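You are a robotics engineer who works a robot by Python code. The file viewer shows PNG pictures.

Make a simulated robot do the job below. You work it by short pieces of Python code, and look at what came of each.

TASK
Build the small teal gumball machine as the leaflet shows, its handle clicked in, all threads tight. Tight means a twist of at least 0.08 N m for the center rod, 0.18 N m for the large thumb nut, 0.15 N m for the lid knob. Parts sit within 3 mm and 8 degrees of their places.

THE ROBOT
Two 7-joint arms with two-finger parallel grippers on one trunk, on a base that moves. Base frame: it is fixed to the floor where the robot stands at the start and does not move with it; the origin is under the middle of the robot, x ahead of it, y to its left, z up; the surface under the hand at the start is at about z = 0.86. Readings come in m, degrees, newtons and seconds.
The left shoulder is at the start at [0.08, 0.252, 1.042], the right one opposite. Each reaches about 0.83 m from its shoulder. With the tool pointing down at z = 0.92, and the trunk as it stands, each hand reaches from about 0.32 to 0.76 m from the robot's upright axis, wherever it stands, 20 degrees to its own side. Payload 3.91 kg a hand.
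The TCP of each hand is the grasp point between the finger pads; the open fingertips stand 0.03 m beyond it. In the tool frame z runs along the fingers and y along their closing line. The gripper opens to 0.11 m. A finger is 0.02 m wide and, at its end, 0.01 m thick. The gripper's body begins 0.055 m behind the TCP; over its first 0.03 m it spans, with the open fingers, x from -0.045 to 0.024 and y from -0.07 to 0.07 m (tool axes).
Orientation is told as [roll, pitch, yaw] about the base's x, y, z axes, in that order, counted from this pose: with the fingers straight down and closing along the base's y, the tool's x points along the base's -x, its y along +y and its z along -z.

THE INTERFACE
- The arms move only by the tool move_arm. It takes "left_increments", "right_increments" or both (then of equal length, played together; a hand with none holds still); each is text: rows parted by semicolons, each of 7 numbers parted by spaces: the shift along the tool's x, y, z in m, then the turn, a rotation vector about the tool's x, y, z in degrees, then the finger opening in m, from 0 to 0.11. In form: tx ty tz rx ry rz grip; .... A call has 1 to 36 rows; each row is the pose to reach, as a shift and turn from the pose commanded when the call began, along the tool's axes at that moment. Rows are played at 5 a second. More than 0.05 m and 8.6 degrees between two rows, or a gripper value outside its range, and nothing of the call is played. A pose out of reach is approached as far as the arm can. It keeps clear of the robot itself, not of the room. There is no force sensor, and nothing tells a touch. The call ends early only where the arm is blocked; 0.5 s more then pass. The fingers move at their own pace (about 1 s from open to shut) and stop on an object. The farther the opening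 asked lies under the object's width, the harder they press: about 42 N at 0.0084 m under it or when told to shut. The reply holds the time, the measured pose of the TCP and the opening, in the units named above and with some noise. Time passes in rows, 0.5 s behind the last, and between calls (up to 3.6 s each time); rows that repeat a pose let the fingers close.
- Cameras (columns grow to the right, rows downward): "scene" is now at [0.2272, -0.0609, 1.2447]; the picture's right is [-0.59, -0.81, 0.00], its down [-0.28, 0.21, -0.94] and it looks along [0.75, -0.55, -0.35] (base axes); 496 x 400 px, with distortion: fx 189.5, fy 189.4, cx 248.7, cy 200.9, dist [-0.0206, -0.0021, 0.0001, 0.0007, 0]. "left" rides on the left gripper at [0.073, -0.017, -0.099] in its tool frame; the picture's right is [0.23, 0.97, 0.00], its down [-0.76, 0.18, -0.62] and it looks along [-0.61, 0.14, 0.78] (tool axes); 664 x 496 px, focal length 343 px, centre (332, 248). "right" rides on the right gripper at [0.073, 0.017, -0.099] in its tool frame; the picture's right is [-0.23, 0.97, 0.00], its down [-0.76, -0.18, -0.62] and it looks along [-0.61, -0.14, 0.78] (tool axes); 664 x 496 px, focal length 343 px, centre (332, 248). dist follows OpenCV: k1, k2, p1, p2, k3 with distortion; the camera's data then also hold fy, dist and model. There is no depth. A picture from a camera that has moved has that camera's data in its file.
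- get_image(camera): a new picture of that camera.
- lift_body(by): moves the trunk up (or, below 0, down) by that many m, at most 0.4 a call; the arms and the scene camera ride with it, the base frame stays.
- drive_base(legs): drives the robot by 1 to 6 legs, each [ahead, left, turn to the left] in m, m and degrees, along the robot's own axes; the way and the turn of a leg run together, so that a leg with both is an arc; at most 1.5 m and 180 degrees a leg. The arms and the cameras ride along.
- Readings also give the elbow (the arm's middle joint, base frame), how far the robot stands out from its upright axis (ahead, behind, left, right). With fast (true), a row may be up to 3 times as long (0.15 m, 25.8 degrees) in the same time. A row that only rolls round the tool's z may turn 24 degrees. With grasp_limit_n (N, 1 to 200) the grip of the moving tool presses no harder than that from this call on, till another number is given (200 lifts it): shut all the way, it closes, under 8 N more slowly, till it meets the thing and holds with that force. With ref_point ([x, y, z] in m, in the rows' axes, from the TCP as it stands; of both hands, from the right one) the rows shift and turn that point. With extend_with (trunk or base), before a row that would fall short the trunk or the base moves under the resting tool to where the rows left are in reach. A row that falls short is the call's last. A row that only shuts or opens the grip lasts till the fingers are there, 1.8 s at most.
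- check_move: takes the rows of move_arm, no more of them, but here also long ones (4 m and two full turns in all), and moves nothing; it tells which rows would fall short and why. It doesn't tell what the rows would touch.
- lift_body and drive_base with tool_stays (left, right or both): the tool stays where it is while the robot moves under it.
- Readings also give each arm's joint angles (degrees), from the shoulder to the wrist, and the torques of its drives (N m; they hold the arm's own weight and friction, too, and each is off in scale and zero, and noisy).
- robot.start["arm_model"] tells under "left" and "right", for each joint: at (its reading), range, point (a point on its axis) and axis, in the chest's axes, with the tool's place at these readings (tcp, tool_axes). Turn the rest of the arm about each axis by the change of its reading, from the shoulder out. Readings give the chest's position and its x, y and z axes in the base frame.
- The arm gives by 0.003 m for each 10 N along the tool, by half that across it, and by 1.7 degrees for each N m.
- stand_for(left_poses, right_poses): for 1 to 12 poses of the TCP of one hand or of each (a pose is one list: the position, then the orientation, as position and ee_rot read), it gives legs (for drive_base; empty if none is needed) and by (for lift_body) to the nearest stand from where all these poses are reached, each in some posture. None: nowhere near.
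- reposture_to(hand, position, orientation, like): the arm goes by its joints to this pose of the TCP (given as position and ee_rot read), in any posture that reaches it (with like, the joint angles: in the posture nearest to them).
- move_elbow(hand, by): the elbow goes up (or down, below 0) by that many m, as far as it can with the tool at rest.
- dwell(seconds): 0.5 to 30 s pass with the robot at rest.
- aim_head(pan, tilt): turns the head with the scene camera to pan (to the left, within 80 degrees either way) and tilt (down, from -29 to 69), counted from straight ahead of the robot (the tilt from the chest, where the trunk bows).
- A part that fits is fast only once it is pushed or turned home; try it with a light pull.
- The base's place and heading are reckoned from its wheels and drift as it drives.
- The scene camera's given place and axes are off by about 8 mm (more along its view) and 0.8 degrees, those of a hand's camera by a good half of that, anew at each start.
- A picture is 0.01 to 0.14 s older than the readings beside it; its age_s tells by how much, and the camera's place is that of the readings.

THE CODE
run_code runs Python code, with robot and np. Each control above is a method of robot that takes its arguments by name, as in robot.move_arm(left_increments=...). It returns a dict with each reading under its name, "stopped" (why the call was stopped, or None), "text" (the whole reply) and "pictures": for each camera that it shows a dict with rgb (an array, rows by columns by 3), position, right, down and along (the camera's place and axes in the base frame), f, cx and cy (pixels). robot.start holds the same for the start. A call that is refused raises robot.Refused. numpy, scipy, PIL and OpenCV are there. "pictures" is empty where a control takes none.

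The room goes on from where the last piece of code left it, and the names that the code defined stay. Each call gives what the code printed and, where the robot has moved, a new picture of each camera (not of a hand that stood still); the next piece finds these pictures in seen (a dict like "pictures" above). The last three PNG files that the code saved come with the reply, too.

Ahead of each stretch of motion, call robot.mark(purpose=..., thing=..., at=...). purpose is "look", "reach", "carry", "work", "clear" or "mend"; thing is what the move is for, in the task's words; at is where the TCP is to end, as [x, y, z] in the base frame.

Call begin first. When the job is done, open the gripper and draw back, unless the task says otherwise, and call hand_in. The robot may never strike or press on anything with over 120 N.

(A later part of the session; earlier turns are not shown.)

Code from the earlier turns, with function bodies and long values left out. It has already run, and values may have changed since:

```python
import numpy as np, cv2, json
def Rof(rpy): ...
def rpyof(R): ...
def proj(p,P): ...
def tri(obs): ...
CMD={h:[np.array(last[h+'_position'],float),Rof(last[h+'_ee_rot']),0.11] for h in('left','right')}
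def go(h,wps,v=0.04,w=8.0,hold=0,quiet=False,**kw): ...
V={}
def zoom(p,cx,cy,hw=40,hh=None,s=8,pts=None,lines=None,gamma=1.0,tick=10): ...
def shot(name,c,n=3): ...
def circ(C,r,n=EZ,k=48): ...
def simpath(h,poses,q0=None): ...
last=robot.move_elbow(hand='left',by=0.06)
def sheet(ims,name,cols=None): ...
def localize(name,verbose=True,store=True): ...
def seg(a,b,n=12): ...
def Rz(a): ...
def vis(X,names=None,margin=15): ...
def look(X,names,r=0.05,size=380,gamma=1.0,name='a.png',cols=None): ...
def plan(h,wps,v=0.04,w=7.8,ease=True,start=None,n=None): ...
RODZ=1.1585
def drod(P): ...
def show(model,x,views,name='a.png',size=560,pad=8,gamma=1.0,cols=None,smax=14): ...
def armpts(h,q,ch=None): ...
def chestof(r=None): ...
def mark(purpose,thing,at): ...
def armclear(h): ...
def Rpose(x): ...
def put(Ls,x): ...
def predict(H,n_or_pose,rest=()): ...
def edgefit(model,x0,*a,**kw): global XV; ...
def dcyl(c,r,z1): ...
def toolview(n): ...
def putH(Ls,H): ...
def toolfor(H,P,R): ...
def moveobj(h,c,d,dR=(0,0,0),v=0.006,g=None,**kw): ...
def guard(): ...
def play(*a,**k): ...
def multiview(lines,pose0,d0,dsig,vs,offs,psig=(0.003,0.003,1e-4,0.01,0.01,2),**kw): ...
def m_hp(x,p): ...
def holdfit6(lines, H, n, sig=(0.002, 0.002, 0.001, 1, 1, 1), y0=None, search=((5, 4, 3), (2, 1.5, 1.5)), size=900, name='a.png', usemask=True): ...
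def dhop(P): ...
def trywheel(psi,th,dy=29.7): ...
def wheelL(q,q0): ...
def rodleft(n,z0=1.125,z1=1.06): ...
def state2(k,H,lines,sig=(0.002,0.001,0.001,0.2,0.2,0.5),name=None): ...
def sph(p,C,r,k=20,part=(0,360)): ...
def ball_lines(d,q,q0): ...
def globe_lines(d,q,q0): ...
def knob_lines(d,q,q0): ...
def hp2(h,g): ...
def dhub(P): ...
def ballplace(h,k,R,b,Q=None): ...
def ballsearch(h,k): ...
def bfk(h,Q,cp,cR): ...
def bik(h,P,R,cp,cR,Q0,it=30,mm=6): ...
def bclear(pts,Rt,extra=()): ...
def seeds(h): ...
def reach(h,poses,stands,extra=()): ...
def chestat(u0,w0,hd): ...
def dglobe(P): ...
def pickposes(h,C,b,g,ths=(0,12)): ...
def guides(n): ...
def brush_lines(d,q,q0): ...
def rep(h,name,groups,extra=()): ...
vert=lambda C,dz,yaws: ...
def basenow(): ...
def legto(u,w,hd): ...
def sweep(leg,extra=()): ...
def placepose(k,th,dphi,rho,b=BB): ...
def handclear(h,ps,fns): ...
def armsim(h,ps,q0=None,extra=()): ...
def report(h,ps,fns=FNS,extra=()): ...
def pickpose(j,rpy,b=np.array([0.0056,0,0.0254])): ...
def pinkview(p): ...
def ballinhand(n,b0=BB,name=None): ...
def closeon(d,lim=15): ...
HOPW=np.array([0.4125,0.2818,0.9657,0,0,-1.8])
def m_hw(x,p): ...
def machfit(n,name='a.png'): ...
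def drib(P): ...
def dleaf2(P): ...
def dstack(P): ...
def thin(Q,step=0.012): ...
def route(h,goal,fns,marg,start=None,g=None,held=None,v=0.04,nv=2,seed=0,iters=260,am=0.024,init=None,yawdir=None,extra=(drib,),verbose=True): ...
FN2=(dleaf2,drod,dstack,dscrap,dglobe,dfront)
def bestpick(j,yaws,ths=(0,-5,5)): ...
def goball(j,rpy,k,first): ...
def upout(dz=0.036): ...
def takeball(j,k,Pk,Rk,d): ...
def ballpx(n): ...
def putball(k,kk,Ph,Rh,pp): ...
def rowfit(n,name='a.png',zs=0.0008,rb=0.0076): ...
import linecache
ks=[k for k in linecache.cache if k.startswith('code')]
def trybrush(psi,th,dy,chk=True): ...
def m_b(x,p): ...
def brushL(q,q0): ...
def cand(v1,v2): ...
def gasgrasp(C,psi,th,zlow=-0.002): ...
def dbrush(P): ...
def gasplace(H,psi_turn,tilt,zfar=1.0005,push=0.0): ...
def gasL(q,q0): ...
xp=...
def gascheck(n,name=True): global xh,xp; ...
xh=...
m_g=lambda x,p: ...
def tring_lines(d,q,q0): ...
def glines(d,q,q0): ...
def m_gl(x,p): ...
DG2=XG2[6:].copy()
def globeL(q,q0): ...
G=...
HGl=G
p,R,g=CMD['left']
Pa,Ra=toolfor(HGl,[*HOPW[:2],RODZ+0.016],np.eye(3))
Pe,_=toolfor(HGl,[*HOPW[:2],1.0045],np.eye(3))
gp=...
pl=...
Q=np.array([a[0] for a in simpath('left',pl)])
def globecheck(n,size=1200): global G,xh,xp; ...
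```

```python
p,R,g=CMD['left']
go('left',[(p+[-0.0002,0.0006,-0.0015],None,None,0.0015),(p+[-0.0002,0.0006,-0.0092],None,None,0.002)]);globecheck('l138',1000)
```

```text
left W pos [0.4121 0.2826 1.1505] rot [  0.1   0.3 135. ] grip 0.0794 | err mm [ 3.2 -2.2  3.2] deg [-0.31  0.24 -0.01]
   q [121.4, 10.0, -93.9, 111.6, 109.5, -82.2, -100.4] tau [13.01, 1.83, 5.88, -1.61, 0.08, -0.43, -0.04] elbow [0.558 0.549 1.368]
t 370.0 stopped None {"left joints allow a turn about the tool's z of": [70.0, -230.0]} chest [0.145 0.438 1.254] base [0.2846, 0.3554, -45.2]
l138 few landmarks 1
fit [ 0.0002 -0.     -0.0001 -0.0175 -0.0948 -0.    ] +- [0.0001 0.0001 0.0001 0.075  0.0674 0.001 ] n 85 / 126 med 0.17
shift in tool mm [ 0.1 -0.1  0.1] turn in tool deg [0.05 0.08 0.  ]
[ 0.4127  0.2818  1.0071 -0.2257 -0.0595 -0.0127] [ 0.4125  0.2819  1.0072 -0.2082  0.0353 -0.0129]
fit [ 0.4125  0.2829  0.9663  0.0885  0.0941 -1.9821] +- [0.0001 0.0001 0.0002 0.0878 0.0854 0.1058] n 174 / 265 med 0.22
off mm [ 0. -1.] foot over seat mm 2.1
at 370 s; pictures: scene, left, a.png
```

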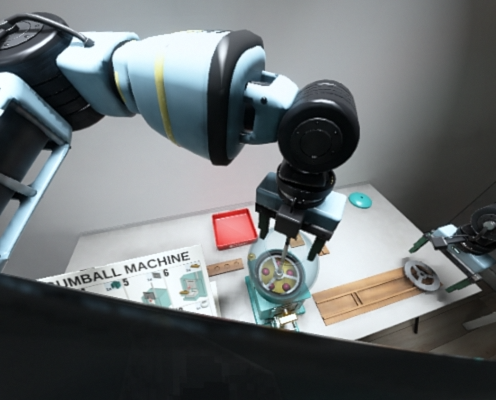

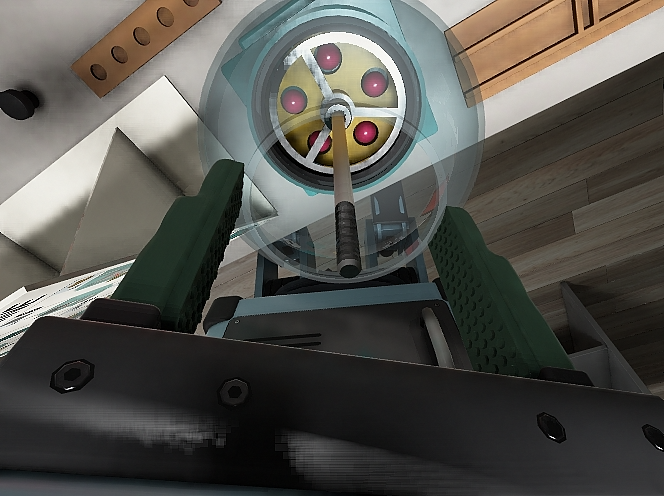

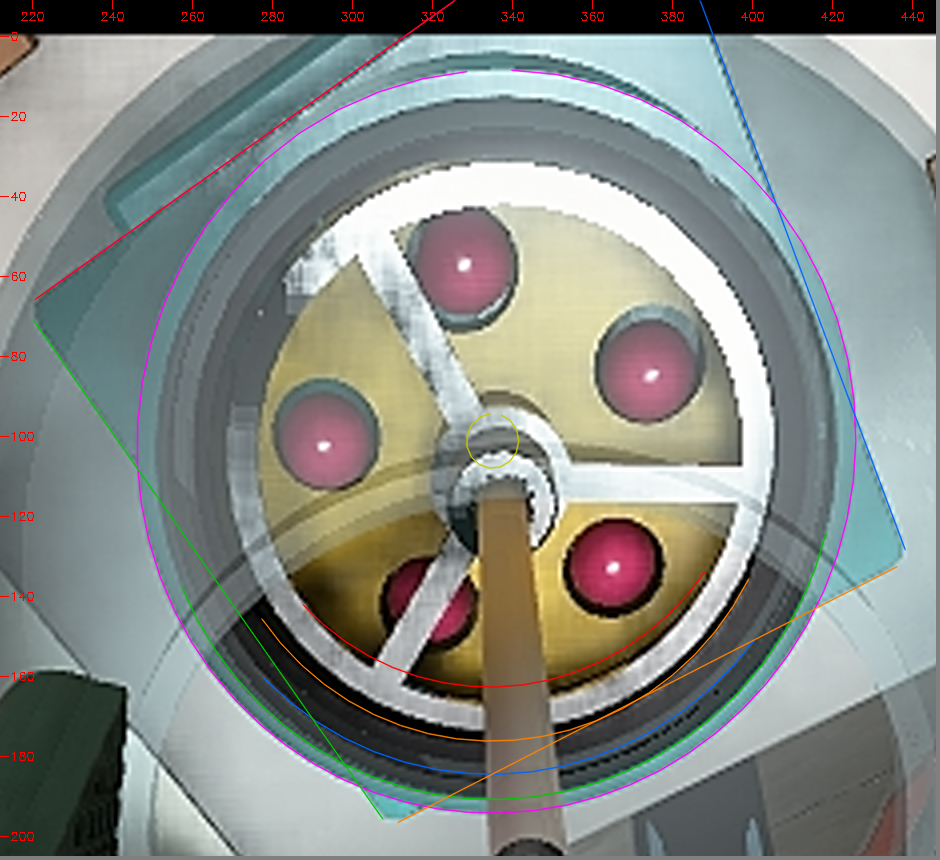

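```python
C=np.array([0.5275,0.309,0.866]);vv=vis(C);print([(float(a),b,c) for a,b,c in vv][:40])
look(C,['l102','l105','l106b','r121','r129','r130','l61','r78','r80','l108','l103','l94'],r=0.022,size=440,name='a.png',cols=4);
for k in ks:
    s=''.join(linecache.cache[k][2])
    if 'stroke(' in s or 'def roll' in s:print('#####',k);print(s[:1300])
```

```text
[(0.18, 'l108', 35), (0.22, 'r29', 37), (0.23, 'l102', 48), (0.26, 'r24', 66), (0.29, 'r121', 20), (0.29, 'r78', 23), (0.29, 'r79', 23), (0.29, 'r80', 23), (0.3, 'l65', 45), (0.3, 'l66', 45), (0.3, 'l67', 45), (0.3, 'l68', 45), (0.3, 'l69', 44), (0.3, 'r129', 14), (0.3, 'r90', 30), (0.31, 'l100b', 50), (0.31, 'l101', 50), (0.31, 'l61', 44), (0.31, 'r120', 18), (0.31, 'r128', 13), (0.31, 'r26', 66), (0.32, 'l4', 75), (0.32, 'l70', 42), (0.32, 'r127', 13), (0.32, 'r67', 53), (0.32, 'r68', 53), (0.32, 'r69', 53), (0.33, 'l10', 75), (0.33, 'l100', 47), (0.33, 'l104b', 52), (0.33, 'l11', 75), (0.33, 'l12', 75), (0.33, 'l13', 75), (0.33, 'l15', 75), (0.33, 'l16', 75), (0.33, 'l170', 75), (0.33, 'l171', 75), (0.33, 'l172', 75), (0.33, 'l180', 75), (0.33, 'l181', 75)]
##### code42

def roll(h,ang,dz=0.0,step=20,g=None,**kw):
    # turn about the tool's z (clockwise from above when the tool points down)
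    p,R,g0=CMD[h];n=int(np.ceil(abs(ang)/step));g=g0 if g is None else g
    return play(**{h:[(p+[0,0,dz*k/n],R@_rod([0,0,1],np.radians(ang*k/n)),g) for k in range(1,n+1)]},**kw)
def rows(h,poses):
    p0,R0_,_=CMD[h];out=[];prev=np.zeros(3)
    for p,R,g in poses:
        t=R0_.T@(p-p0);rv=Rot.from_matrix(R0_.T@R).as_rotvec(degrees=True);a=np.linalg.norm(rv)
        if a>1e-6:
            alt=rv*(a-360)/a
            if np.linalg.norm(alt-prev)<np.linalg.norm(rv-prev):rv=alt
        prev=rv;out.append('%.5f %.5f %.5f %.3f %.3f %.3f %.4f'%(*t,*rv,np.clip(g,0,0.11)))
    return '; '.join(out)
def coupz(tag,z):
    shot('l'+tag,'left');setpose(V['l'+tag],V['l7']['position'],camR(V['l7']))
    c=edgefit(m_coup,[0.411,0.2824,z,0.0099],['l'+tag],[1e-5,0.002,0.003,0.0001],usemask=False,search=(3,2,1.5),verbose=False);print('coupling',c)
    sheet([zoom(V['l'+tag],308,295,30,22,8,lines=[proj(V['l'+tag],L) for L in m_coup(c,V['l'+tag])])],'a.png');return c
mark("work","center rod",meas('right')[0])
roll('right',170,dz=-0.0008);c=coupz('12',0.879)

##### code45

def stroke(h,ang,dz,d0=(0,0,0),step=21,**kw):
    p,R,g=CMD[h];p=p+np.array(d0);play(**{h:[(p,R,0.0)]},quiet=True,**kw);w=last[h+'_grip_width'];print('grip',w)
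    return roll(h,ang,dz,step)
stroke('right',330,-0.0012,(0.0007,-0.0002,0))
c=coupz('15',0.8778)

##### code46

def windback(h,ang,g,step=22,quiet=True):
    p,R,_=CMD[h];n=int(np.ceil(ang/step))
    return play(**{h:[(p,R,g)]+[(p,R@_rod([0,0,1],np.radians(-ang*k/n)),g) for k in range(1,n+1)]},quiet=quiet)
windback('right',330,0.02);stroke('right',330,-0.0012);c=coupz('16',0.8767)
at 370 s; pictures: a.png
```

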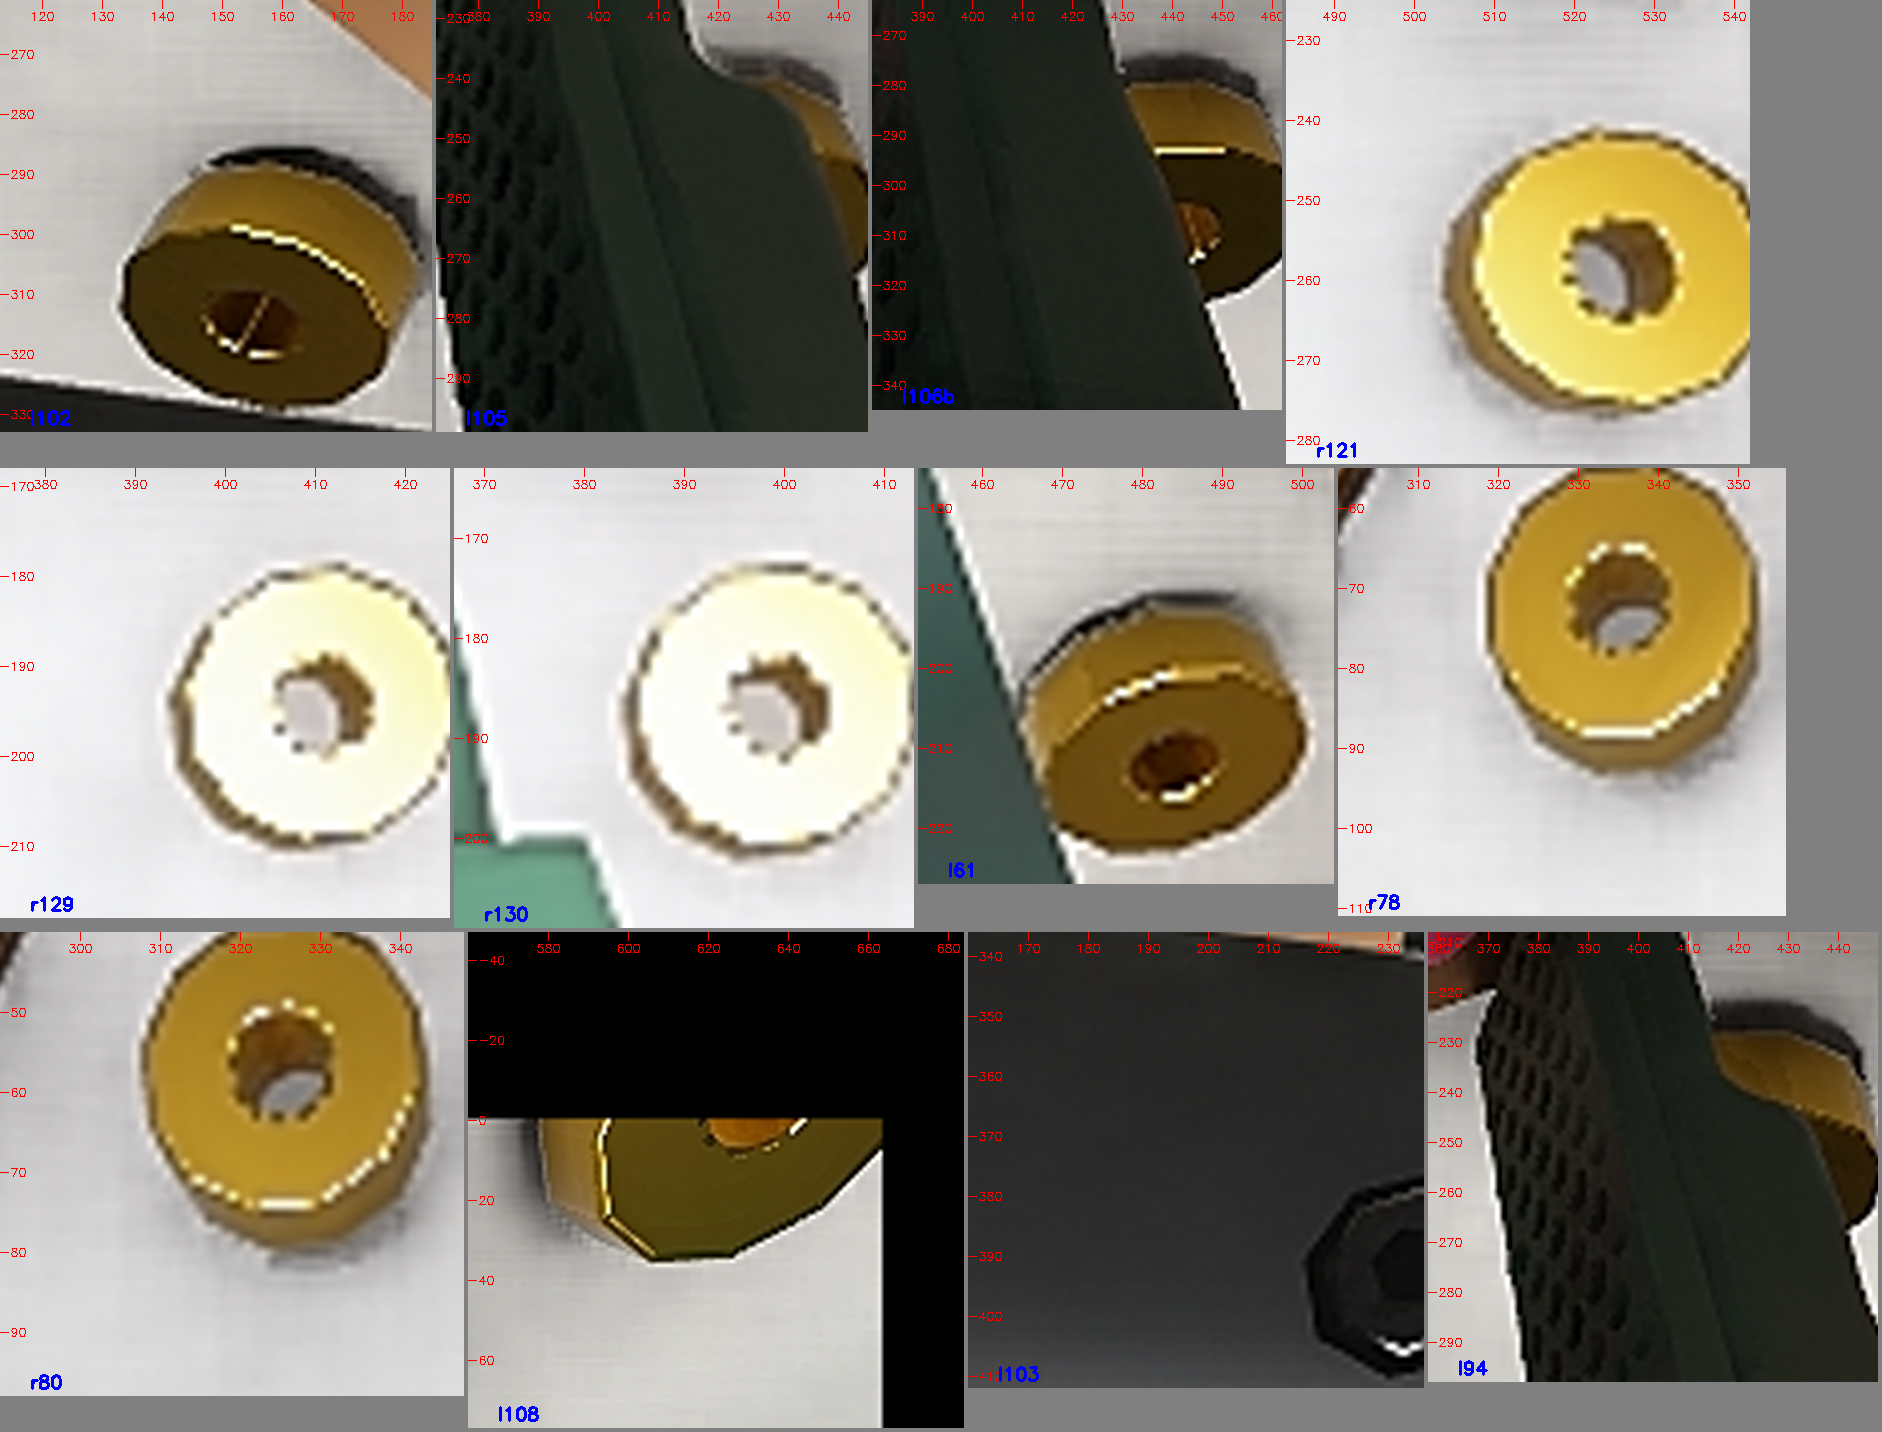

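```python
X,res=tri([(V['l102'],155,314.5),(V['r121'],526,258.5),(V['r129'],411,194.5),(V['l61'],484,212),(V['r78'],335,71),(V['r80'],325,56)]);print(X,res)
def nut_lines(d,q,q0):
    a,h,rb=d;Rv=a/np.cos(np.pi/12);o=[];P={'position':q}
    for k in range(12):
        n=np.array([np.cos(k*np.pi/6),np.sin(k*np.pi/6),0]);t=np.array([-n[1],n[0],0])*a*np.tan(np.pi/12)*0.75;f=(q0-a*n)@n/np.linalg.norm(q0)
        if f<-0.02:o.append(seg(a*n-t+[0,0,h],a*n+t+[0,0,h],4))
        elif f>0.05:o.append(seg(a*n-t,a*n+t,4))
    o.append(circ([0,0,h],rb,k=20));return o
best=[]
for yw in (0,10,20):
    XN,DN,of_=multiview(nut_lines,[X[0],X[1],0.86,0,0,yw],[0.013,0.0102,0.0045],[0.001,0.001,0.0005],['l102','r121','r120','l61','r78','r80'],[0.001]*6,psig=(0.002,0.002,1e-4,0.01,0.01,8),search=(2.5,2,1.5,1.5,1.2),size=560)
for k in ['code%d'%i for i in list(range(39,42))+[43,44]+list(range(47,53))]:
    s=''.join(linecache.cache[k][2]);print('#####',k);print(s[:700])
```

```text
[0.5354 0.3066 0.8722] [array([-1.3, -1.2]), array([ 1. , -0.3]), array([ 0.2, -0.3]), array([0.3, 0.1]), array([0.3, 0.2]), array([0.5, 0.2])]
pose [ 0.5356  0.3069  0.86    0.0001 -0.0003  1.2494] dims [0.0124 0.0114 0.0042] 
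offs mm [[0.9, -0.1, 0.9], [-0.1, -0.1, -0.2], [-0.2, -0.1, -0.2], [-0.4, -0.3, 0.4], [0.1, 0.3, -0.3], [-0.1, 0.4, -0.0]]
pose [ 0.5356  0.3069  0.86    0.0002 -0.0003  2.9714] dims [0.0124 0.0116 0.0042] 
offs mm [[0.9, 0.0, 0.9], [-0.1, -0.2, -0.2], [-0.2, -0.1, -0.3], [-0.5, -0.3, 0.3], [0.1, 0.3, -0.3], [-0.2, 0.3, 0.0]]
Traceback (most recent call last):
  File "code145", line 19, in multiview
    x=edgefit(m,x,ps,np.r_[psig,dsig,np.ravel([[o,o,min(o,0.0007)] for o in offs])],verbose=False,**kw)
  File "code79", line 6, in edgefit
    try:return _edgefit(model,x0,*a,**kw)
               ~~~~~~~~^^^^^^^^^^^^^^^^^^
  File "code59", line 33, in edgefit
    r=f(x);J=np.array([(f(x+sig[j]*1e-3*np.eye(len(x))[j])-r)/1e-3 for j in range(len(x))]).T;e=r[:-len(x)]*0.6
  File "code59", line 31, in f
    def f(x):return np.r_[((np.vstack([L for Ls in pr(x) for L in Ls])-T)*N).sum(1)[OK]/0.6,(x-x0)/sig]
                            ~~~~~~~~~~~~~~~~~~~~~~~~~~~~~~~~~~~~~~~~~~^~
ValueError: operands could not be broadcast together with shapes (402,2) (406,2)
at 370 s; pictures: a.png
```

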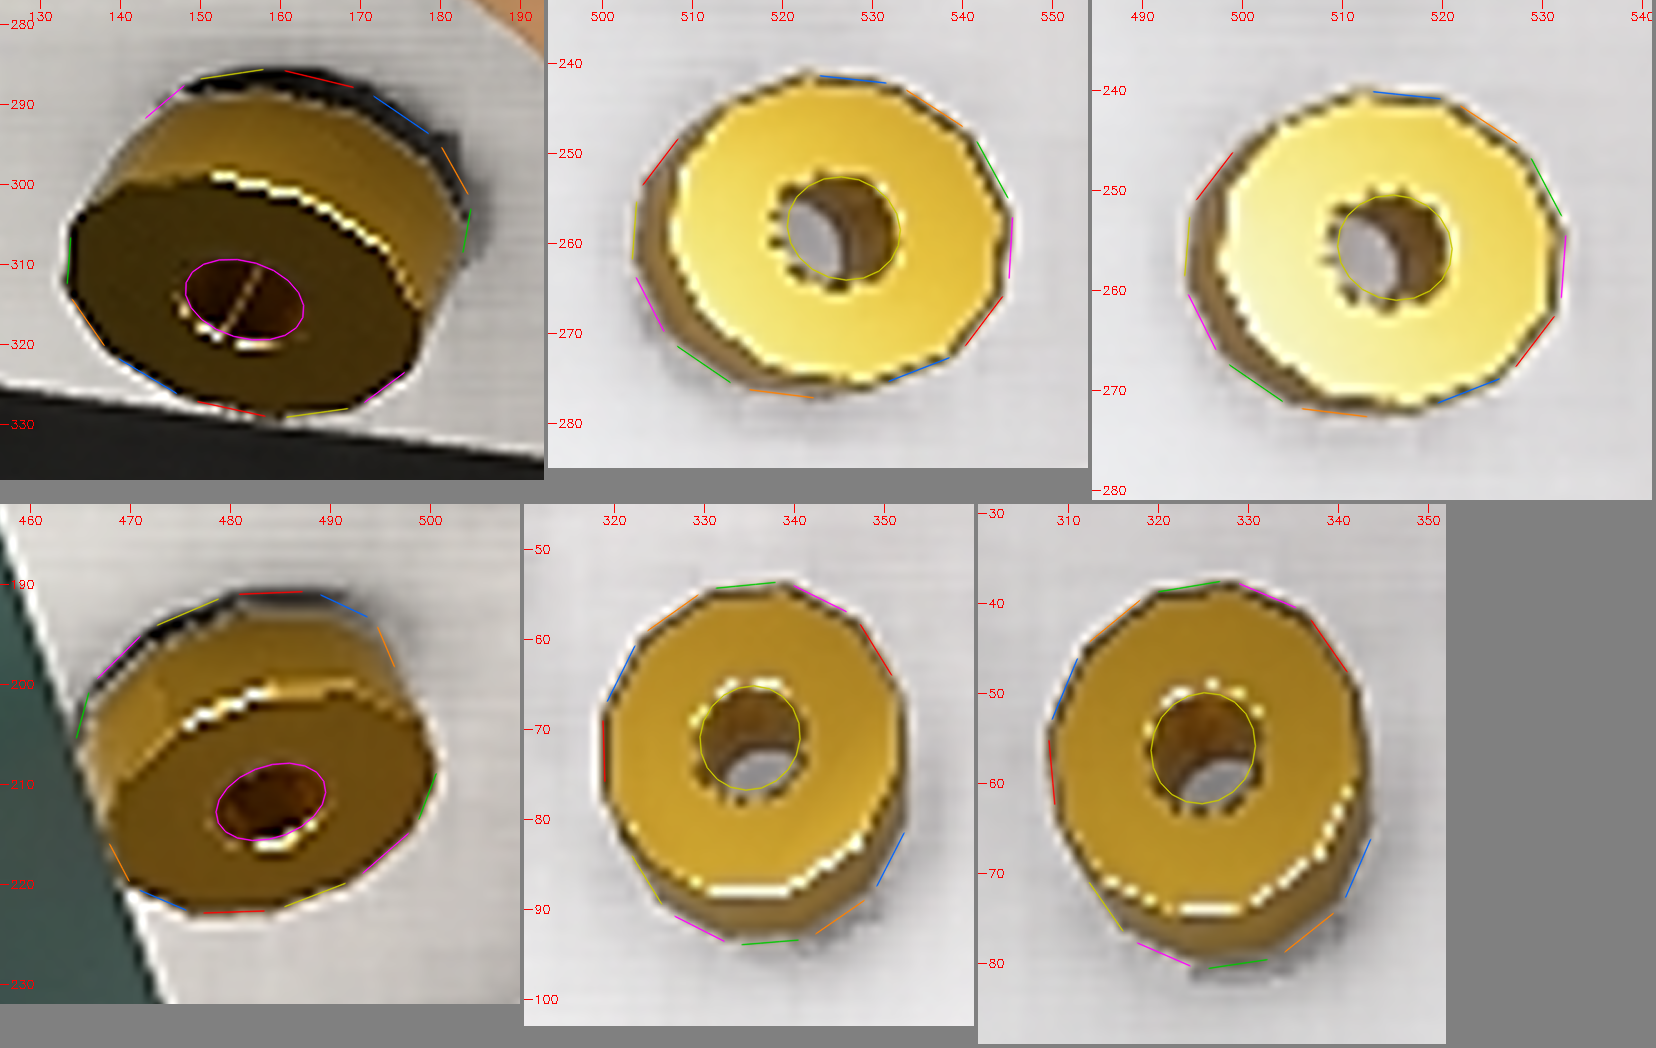

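```python
XN=np.array([0.5356,0.3069,0.86,0,0,2.5]);DN=np.array([0.0124,0.0118,0.0043])
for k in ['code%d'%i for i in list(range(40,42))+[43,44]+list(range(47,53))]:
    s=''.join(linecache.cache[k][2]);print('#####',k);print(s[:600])
GC=np.array([0.4122,0.2818,1.0062+0.0545])
def dglobe2(P):
    return np.minimum(np.where(P[:,2]<GC[2]+0.0595,np.linalg.norm(P-GC,axis=1)-0.0717,np.hypot(np.maximum(np.linalg.norm(P[:,:2]-GC[:2],axis=1)-0.04,0),np.maximum(P[:,2]-1.1247,0))),dcyl(GC[:2],0.04,1.1247)(P))
FN3=[dleaf2,drod,dstack,FN2[3],dglobe2,FN2[5]]
def nutgrasp(th,yaw=182.5,zlow=0.0015):
    R=Rof((0,-th,yaw));c=np.array([XN[0],XN[1],0.86+0.0072]);b=np.array([0,0,0.03-(0.0072-zlow-0.01*np.sin(np.radians(th)))/np.cos(np.radians(th))])
    return c-R@b,R
for th in (0,5,6,7,8,10):
    P,R=nutgrasp(th);ps=[(P+[0,0,0.2],R,0.036),(P+[0,0,0.1],R,0.036),(P+[0,0,0.05],R,0.036),(P,R,0.036)]
    o=simpath('left',plan('left',ps));Q=np.array([a[0] for a in o]);c=chestof();_,Rt,pts,_=bfk('left',Q[-1:],c[0],c[1])
    S,rad,_=armpts('left',Q[-1]);print(th,P.round(4),handclear('left',ps[-3:],FN3).round(3).tolist(),'arm-globe',(dglobe2(S)-rad).min().round(3),'arm-leaf',(dleaf2(S)-rad).min().round(3),Q[-1].round(0))
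```

```text
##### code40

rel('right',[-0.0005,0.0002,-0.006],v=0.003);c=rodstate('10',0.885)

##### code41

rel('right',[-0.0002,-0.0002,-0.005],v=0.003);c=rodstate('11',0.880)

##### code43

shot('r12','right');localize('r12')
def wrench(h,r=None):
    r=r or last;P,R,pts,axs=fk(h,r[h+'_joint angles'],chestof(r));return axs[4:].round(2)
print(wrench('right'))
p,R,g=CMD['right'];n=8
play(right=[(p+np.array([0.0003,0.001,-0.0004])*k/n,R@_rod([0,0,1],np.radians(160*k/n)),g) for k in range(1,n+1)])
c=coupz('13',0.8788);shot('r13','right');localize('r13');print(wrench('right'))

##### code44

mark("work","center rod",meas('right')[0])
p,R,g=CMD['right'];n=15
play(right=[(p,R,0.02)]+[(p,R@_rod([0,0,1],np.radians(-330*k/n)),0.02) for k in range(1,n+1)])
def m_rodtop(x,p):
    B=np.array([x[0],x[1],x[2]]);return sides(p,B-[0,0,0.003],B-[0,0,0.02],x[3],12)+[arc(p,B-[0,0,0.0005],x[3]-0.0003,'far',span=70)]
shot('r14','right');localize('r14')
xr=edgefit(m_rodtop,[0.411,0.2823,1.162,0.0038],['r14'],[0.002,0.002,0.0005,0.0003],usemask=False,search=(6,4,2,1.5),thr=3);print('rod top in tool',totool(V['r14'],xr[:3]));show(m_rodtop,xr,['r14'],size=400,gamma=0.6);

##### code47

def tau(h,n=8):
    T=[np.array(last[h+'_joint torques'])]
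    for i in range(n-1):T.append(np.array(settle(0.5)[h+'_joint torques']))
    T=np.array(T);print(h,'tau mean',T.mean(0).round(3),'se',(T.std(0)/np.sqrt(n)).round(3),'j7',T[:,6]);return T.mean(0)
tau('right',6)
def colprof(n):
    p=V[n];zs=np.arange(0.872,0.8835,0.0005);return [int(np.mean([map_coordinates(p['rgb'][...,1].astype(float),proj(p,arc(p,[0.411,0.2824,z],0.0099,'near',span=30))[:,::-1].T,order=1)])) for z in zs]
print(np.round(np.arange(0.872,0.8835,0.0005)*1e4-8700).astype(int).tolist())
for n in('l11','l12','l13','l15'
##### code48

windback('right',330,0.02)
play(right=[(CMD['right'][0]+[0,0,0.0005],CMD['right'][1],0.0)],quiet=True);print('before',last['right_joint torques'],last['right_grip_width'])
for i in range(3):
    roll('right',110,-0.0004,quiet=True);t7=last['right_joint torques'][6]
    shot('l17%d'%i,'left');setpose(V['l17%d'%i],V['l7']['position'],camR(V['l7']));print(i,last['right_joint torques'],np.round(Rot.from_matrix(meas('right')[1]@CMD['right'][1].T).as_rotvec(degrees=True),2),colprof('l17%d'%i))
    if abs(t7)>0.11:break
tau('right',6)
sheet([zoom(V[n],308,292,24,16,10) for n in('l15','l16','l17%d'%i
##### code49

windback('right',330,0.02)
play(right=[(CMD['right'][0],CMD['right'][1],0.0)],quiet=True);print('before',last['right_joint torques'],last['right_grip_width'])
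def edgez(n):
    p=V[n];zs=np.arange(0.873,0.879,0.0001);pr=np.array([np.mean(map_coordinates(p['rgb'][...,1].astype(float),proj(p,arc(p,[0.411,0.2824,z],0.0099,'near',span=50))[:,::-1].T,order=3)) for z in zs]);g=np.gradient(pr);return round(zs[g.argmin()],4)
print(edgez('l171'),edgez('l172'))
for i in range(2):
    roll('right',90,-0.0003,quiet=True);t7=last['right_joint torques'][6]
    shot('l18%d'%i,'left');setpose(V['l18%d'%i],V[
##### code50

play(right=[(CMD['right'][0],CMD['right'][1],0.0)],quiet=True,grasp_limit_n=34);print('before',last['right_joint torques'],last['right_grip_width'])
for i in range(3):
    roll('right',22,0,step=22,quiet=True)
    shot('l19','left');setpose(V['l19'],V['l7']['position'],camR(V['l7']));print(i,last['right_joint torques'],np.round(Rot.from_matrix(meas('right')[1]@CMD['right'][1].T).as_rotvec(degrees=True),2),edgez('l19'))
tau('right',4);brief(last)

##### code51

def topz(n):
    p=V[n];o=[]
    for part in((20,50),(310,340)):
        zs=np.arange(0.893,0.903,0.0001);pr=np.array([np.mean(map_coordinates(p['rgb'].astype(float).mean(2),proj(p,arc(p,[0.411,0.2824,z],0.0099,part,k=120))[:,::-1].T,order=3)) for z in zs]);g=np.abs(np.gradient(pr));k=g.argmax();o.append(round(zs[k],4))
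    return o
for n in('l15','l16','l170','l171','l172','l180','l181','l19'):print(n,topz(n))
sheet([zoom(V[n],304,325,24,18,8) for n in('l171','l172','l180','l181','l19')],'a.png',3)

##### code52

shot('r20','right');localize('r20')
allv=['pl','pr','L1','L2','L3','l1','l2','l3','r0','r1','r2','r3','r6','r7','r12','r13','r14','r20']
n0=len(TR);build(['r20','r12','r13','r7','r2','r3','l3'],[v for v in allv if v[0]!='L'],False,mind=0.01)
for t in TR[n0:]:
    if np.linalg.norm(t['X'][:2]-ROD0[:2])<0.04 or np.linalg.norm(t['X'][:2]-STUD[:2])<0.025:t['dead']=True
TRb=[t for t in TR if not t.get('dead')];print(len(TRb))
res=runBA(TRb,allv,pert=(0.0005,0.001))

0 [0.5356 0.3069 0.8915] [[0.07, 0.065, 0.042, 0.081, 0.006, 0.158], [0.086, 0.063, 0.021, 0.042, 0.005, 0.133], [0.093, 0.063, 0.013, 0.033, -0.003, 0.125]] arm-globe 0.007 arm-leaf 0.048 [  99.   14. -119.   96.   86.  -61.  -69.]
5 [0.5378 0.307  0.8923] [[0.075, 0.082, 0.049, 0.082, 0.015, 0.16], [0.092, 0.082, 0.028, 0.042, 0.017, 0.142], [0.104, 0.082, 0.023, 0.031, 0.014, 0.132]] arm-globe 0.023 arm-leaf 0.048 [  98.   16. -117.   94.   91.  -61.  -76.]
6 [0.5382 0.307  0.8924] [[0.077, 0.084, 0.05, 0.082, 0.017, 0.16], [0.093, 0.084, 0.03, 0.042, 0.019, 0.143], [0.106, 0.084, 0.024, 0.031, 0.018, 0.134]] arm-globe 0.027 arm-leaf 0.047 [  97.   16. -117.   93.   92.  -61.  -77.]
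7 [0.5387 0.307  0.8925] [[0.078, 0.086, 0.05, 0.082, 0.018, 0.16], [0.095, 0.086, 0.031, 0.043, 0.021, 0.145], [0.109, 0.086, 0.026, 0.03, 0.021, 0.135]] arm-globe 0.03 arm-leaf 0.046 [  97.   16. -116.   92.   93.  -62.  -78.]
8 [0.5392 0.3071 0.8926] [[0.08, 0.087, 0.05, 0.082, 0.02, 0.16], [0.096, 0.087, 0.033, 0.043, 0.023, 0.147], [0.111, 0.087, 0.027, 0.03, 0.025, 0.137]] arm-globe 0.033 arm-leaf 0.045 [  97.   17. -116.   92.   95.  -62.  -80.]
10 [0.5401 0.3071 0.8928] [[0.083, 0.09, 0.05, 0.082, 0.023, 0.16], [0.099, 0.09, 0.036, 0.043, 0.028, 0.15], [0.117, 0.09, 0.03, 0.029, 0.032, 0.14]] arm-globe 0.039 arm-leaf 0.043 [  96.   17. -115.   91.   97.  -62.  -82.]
at 370 s; pictures: none, as the robot has not moved
```

```python
Pn,Rn=nutgrasp(6);HN0=(Rn.T@(XN[:3]-Pn),Rn.T@Rz(XN[5]))
p,R,g=CMD['left'];st0=(p+[0,0,0.0025],R,0.094)
up=[(p+[0,0,z],R,0.094) for z in (0.008,0.022,0.04)]
MG3=(0.03,0.02,0.02,0.02,0.02,0.02)
st=(p+[0.012,0,0.058],R,0.094)
wp=route('left',(Pn+[0.003,0,0.03],Rn),FN3,MG3,start=st,g=0.05,iters=700,nv=3,am=0.026,extra=(drib,dglobe2))
wp=[w_[:2]+(g_,) for w_,g_ in zip(wp,(0.06,0.04,0.04,0.04))]
pl=up+plan('left',[st]+wp[:-1]+[wp[-1]+(0.028,)],v=0.036,start=up[-1],ease=False);pl=pl[:-1]+plan('left',[pl[-1]],v=0.015,start=pl[-2])
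report('left',pl[2:],FN3,(drib,dglobe2));print(np.c_[[a[0] for a in pl],[a[2] for a in pl],handclear('left',pl,FN3),armsim('left',pl,None,(drib,dglobe2))[2]].round(3))
```

```text
vias [[0.453, 0.279, 1.184, 2.738, -5.172, 141.462], [0.5, 0.269, 1.146, 2.224, -8.426, 152.251], [0.544, 0.282, 1.05, -3.063, -9.208, 164.175]] cost 0.357
left hand min [0.096 0.021 0.028 0.032 0.013 0.14 ] at [10  2 13 13  3 13] | arm 0.027 at 13 err 0.0 margin [45. 33. 32. 34. 47. 27. 67.] q [ 100.   17. -115.   95.   94.  -64.  -77.]
left 14 rows: every row is in reach
[[0.409 0.285 1.155 0.094 0.093 0.043 0.114 0.269 0.007 0.175 0.076]
 [0.409 0.285 1.169 0.094 0.097 0.043 0.128 0.281 0.016 0.189 0.09 ]
 [0.409 0.285 1.187 0.094 0.101 0.043 0.146 0.298 0.033 0.207 0.108]
 [0.43  0.283 1.199 0.085 0.108 0.028 0.158 0.301 0.045 0.221 0.116]
 [0.456 0.278 1.182 0.059 0.115 0.021 0.14  0.279 0.028 0.212 0.112]
 [0.481 0.273 1.162 0.048 0.124 0.046 0.122 0.253 0.013 0.203 0.107]
 [0.504 0.27  1.139 0.04  0.118 0.062 0.102 0.227 0.017 0.196 0.103]
 [0.517 0.274 1.109 0.04  0.108 0.061 0.075 0.195 0.016 0.182 0.094]
 [0.531 0.278 1.079 0.04  0.105 0.074 0.057 0.164 0.028 0.174 0.081]
 [0.544 0.282 1.049 0.04  0.109 0.087 0.055 0.134 0.031 0.172 0.076]
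 [0.544 0.287 1.024 0.04  0.103 0.087 0.055 0.109 0.022 0.164 0.066]
 [0.543 0.292 0.998 0.04  0.099 0.087 0.053 0.086 0.019 0.161 0.061]
 [0.542 0.297 0.973 0.04  0.096 0.087 0.039 0.063 0.02  0.158 0.034]
 [0.542 0.302 0.948 0.04  0.099 0.087 0.033 0.044 0.022 0.149 0.028]
 [0.542 0.305 0.935 0.04  0.101 0.087 0.033 0.037 0.023 0.145 0.027]
 [0.541 0.307 0.922 0.04  0.103 0.087 0.028 0.032 0.024 0.14  0.027]]
at 370 s; pictures: scene
```

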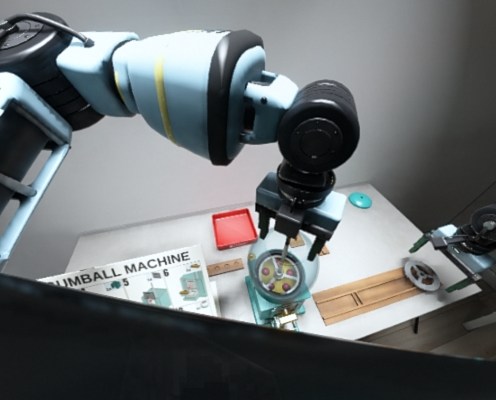

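```python
wp2=[(w_[0]+dd,)+tuple(w_[1:]) for w_,dd in zip(wp,([0.006,0,0.012],[0.018,0,0.008],[0.012,0.005,0],[0,0,0]))]
pl=up+plan('left',[st]+wp2[:-1]+[wp2[-1]+(0.028,)],v=0.036,start=up[-1],ease=False);pl=pl[:-1]+plan('left',[pl[-1]],v=0.015,start=pl[-2])
hc,ac,ok=report('left',pl[2:],FN3,(drib,dglobe2))
if ok and hc.min()>0.018 and ac>0.02:
    mark('clear','globe',up[-1][0]);play(left=[(p+[0,0,0.002],R,0.06),st0],quiet=True);play(left=pl[:3],quiet=True);shot('l139','left',3)
    mark('reach','brass thumb nut',Pn);play(left=pl[3:]);armclear('left');shot('l140','left')
    xh=np.array([0.412,0.2822,0.9655,0,0,-1.9])
    for s in((4,3,2),(2,1.5,1.5)):xh=edgefit(m_hp,xh,['l139'],[0.0015,0.0015,0.0007,0.1,0.1,0.5],search=s,verbose=False)
    m_g2=lambda x,p:put(glines(DG2,Rpose(x).T@(p['position']-x[:3]),None)[:4],x)
    xq=np.r_[xh[:2],xh[2]+0.0405,0,0,0]
    for s in((3,2),(1.5,1.5,1.2)):xq=edgefit(m_g2,xq,['l139'],[0.001,0.001,0.002,0.5,0.5,0.01],search=s,verbose=False)
    print(xh,xq,(xq[:3]-xh[:3])*1e3);show(m_g2,xq,['l139'],size=800,name='b.png')
    def nutL(q,q0):return nut_lines(DN,q,q0)
    HNs=(Rn.T@(XN[:3]-CMD['left'][0]),Rn.T@Rz(XN[5]));G=holdfit6(lambda q,q0:[l for l in nutL(q,q0) if l[0,2]>0],HNs,'l140',sig=(0.003,0.003,0.0007,0.01,0.01,1),search=((8,6,4),(3,2),(2,1.5,1.5)),size=700)
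    d=Rn@(G[0]-HNs[0]);print('in command terms',d*1e3)
```

```text
left hand min [0.098 0.027 0.028 0.032 0.024 0.14 ] at [10  1 13 13 11 13] | arm 0.027 at 13 err 0.0 margin [45. 33. 33. 34. 47. 26. 65.] q [ 100.   18. -114.   95.   94.  -64.  -77.]
left 14 rows: every row is in reach
left W pos [0.5436 0.3054 0.9212] rot [   0.    -6.3 -177.3] grip 0.0402 | err mm [ 2.4 -1.6 -1.2] deg [-0.01  0.3   0.19]
   q [98.4, 17.4, -113.5, 93.7, 94.1, -64.9, -78.1] tau [17.71, -0.16, 7.96, 0.07, 0.2, -0.12, 0.03] elbow [0.587 0.585 1.236]
t 374.8 stopped None {"left joints allow a turn about the tool's z of": [90.0, -250.0]} chest [0.144 0.438 1.255] base [0.2846, 0.3554, -45.2]
left arm: leaf 0.054 rod 0.097
[ 0.4123  0.2844  0.9653  0.0563  0.045  -1.8641] [ 0.4126  0.2831  1.0063 -0.4053 -0.2637  0.    ] [ 0.3626 -1.3282 41.0002]
fit [-0.0019  0.0024  0.0016 -0.     -0.     -0.6131] +- [0.0004 0.0001 0.0005 0.01   0.01   0.902 ] n 45 / 45 med 0.14
shift in tool mm [-2.  -2.4 -1.4] turn in tool deg [0.06 0.   0.61]
in command terms [-1.9909  2.2874  1.6011]
at 375 s; pictures: scene, left, b.png, a.png
```

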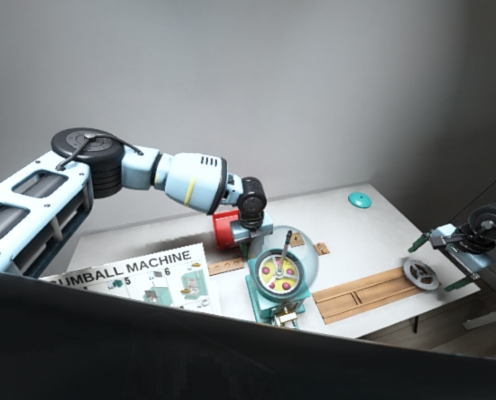

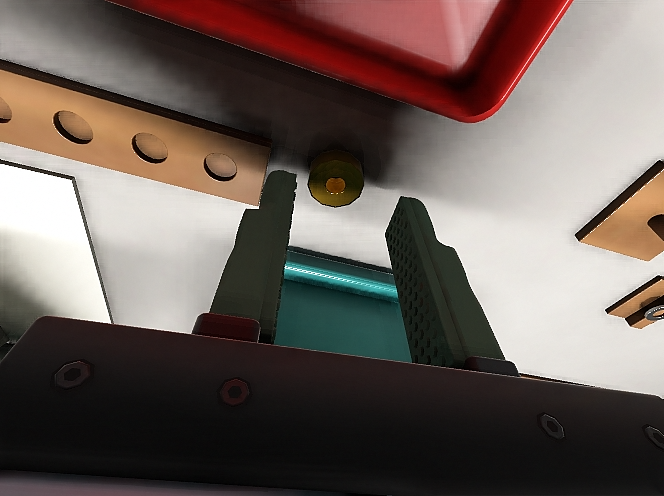

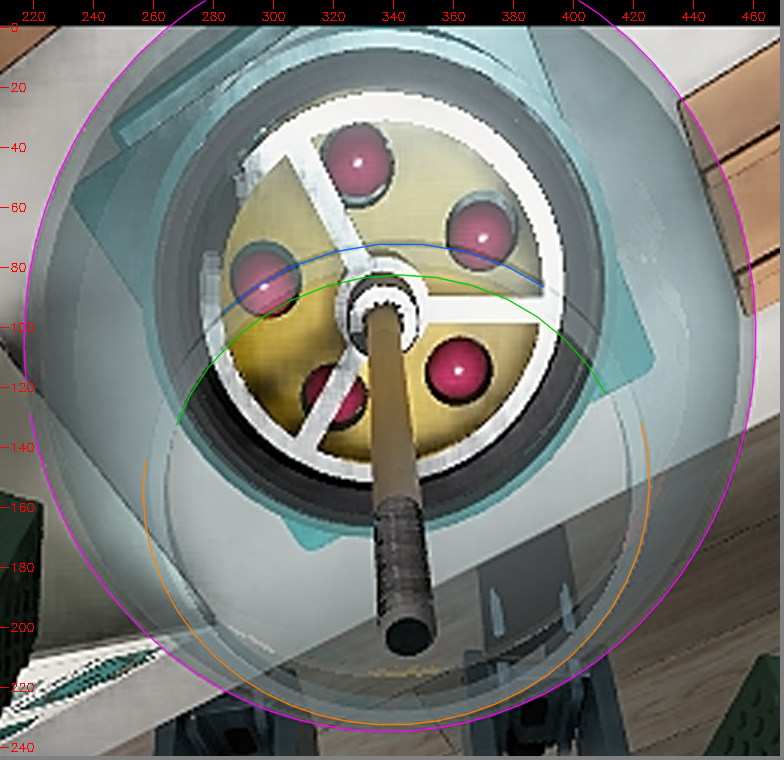

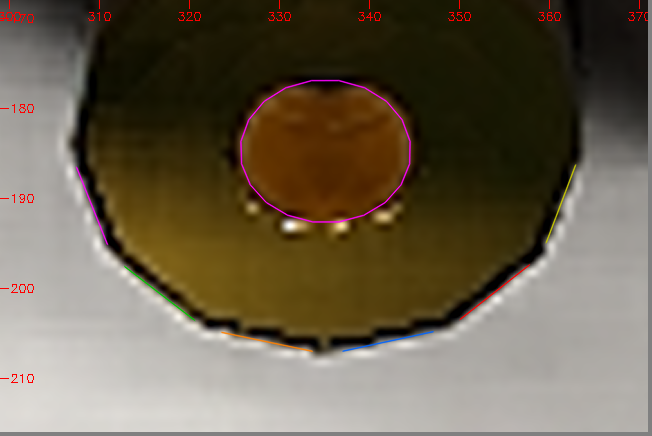

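```python
Pt=Pn+d*0.85+[0,0,0.0008]
go('left',[(Pt+[0.0005,0,0.014],Rn,0.034,0.012),(Pt,Rn,0.032,0.005)])
def nutT(q,q0):return [l for l in nutL(q,q0) if l[0,2]>0]
shot('l141','left',4);G=holdfit6(nutT,HN0,'l141',sig=(0.003,0.003,0.001,0.01,0.01,1),search=((6,4),(3,2),(2,1.5,1.5)),name=None);print('rel. to nominal',Rn@(G[0]-HN0[0])*1e3)
t=toolview('l141');sheet([zoom(V['l141'],345,200,60,50,8,gamma=0.6,lines=[proj(t,l) for l in putH(nutL(None,G[1].T@(t['position']-G[0])),G)])],'a.png')
```

```text
left W pos [0.5387 0.3082 0.8947] rot [  -0.1   -6.3 -177.3] grip 0.0321 | err mm [ 2.1 -0.8  0.2] deg [0.09 0.3  0.18]
   q [95.6, 16.8, -114.7, 92.5, 91.5, -63.1, -77.5] tau [18.01, 0.05, 7.67, 0.55, 0.1, -0.05, 0.02] elbow [0.587 0.583 1.216]
t 376.5 stopped None {"left joints allow a turn about the tool's z of": [90.0, -250.0]} chest [0.144 0.438 1.255] base [0.2846, 0.3554, -45.2]
fit [ 0.0005  0.     -0.0007 -0.     -0.0002 -0.6941] +- [0.0004 0.0001 0.0005 0.01   0.01   0.8806] n 45 / 45 med 0.06
shift in tool mm [ 0.6 -0.   0.6] turn in tool deg [0.07 0.   0.69]
rel. to nominal [ 0.4978  0.061  -0.6702]
at 377 s; pictures: scene, left, a.png
```

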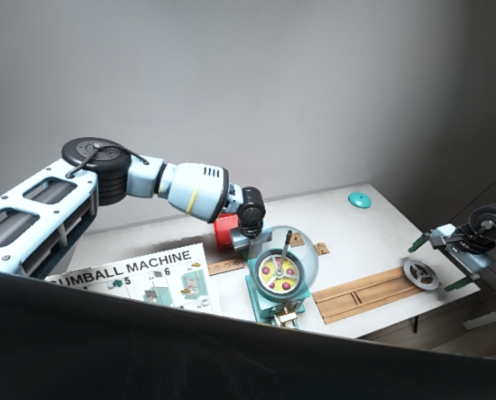

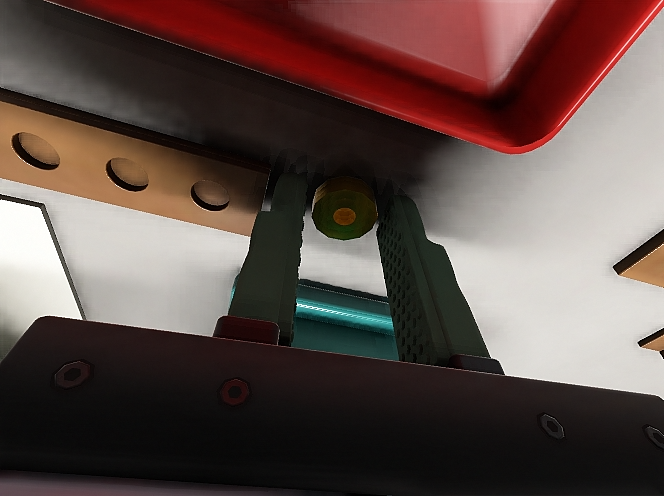

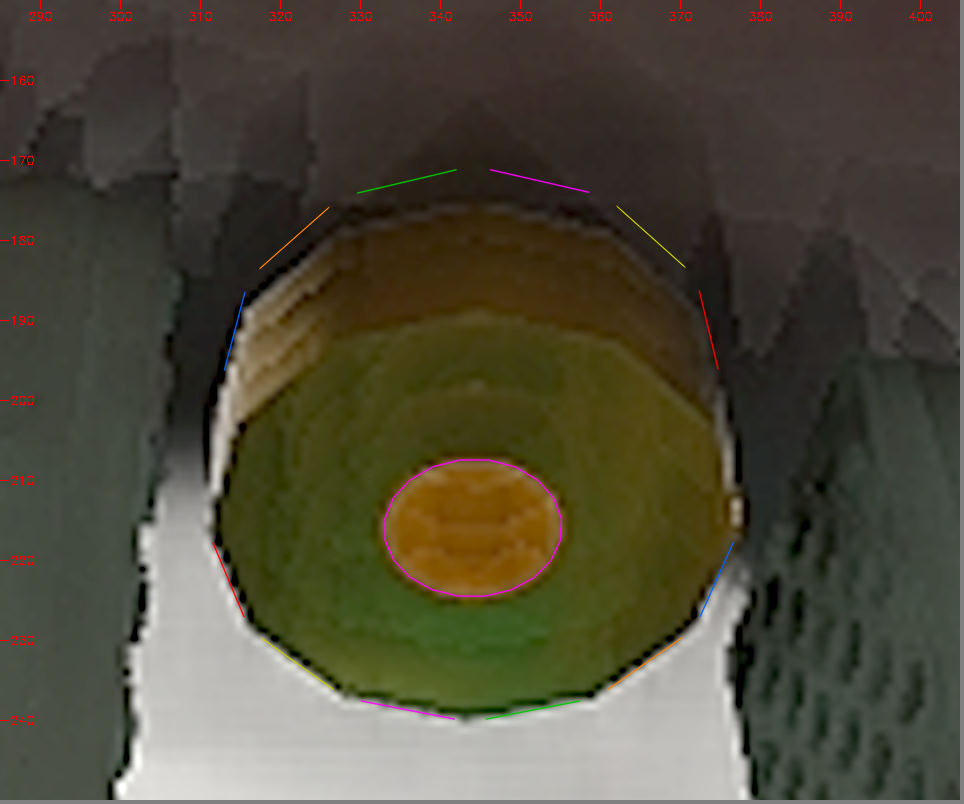

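```python
p,R,g=CMD['left'];p2=p+[0.0003,0,-0.0005]
play(left=[(p2,R,0.029),(p2,R,0.0)],grasp_limit_n=60)
def nut_lines(d,q,q0):
    a,h,rb=d;o=[]
    for k in range(12):
        n=np.array([np.cos(k*np.pi/6),np.sin(k*np.pi/6),0]);t=np.array([-n[1],n[0],0])*a*np.tan(np.pi/12)*0.75;f=(q0-a*n)@n/np.linalg.norm(q0)
        if f<-0.02:o.append(seg(a*n-t+[0,0,h],a*n+t+[0,0,h],4))
        elif f>0.15:o.append(seg(a*n-t+[0,0,0.003],a*n+t+[0,0,0.003],4))
    o.append(circ([0,0,h],rb,k=20));return o
def nutL(q,q0):return nut_lines(DN,q,q0)
def nutT(q,q0):return [l for l in nutL(q,q0) if l[0,2]>0.005]
shot('l142','left',4);HN=holdfit6(nutT,G,'l142',sig=(0.001,0.001,0.001,0.3,0.3,2),search=((3,2),(2,1.5,1.5)),name=None)
p,R,g=CMD['left']
def nutR(yaw):return Rz(yaw-182.5)@Rn
pl=plan('left',[(p+[0.001,0,0.012],None,None,0.008),(p+[0.012,0.004,0.07],nutR(186),None,0.025),((0.575,0.35,1.08),nutR(220),None),((0.57,0.44,1.2),nutR(275),None)],v=0.035)
hc,ac,ok=report('left',pl,FN3,(drib,dglobe2));print(len(pl))
if ok and 0.02<last['left_grip_width']<0.026 and hc.min()>0.014:
    mark('carry','brass thumb nut',pl[-1][0]);play(left=pl);shot('l143','left',4);G=holdfit6(nutL,HN,'l143',sig=(0.001,0.001,0.001,0.5,0.5,2),search=((3,2),(2,1.5,1.5)),size=700)
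```

```text
left W pos [0.5386 0.3082 0.8947] rot [  -0.1   -6.3 -177.3] grip 0.0243 | err mm [ 1.7 -0.8  0.7] deg [0.09 0.3  0.18]
   q [95.6, 16.8, -114.7, 92.5, 91.5, -63.1, -77.5] tau [17.7, 0.34, 7.81, 0.43, 0.11, -0.03, 0.04] elbow [0.587 0.583 1.216]
t 377.3 stopped None {"left joints allow a turn about the tool's z of": [90.0, -250.0]} chest [0.144 0.438 1.255] base [0.2846, 0.3554, -45.2]
fit [-0.0001  0.0002 -0.0001  0.0068 -0.0583 -0.1942] +- [0.0005 0.0002 0.0006 0.2903 0.2824 1.6506] n 33 / 45 med 0.09
shift in tool mm [-0.1 -0.2  0.2] turn in tool deg [0.03 0.06 0.19]
left hand min [0.072 0.083 0.023 0.033 0.017 0.133] at [6 0 0 2 0 0] | arm 0.025 at 0 err 0.0 margin [35. 40. 32. 27. 49. 34. 95.] q [ 135.   46. -107.  117.  115.  -81.    7.]
left 17 rows: every row is in reach
17
left W pos [0.572  0.4391 1.1987] rot [ -0.1  -6.1 -84.8] grip 0.0243 | err mm [ 2.  -0.9 -1.3] deg [-0.11  0.09  0.18]
   q [134.5, 46.0, -107.6, 116.9, 114.5, -81.0, 6.8] tau [13.79, -2.28, 7.56, -2.41, 0.03, -0.01, 0.01] elbow [0.548 0.765 1.389]
t 381.1 stopped None {"left joints allow a turn about the tool's z of": [180.0, -180.0]} chest [0.144 0.438 1.255] base [0.2846, 0.3554, -45.2]
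fit [ 0.0004  0.0001  0.0004 -0.0183 -0.0951 -0.8274] +- [0.0003 0.0001 0.0004 0.4724 0.4474 1.3497] n 36 / 61 med 0.15
shift in tool mm [ 0.3 -0.1 -0.5] turn in tool deg [0.07 0.09 0.82]
at 381 s; pictures: scene, left, a.png
```

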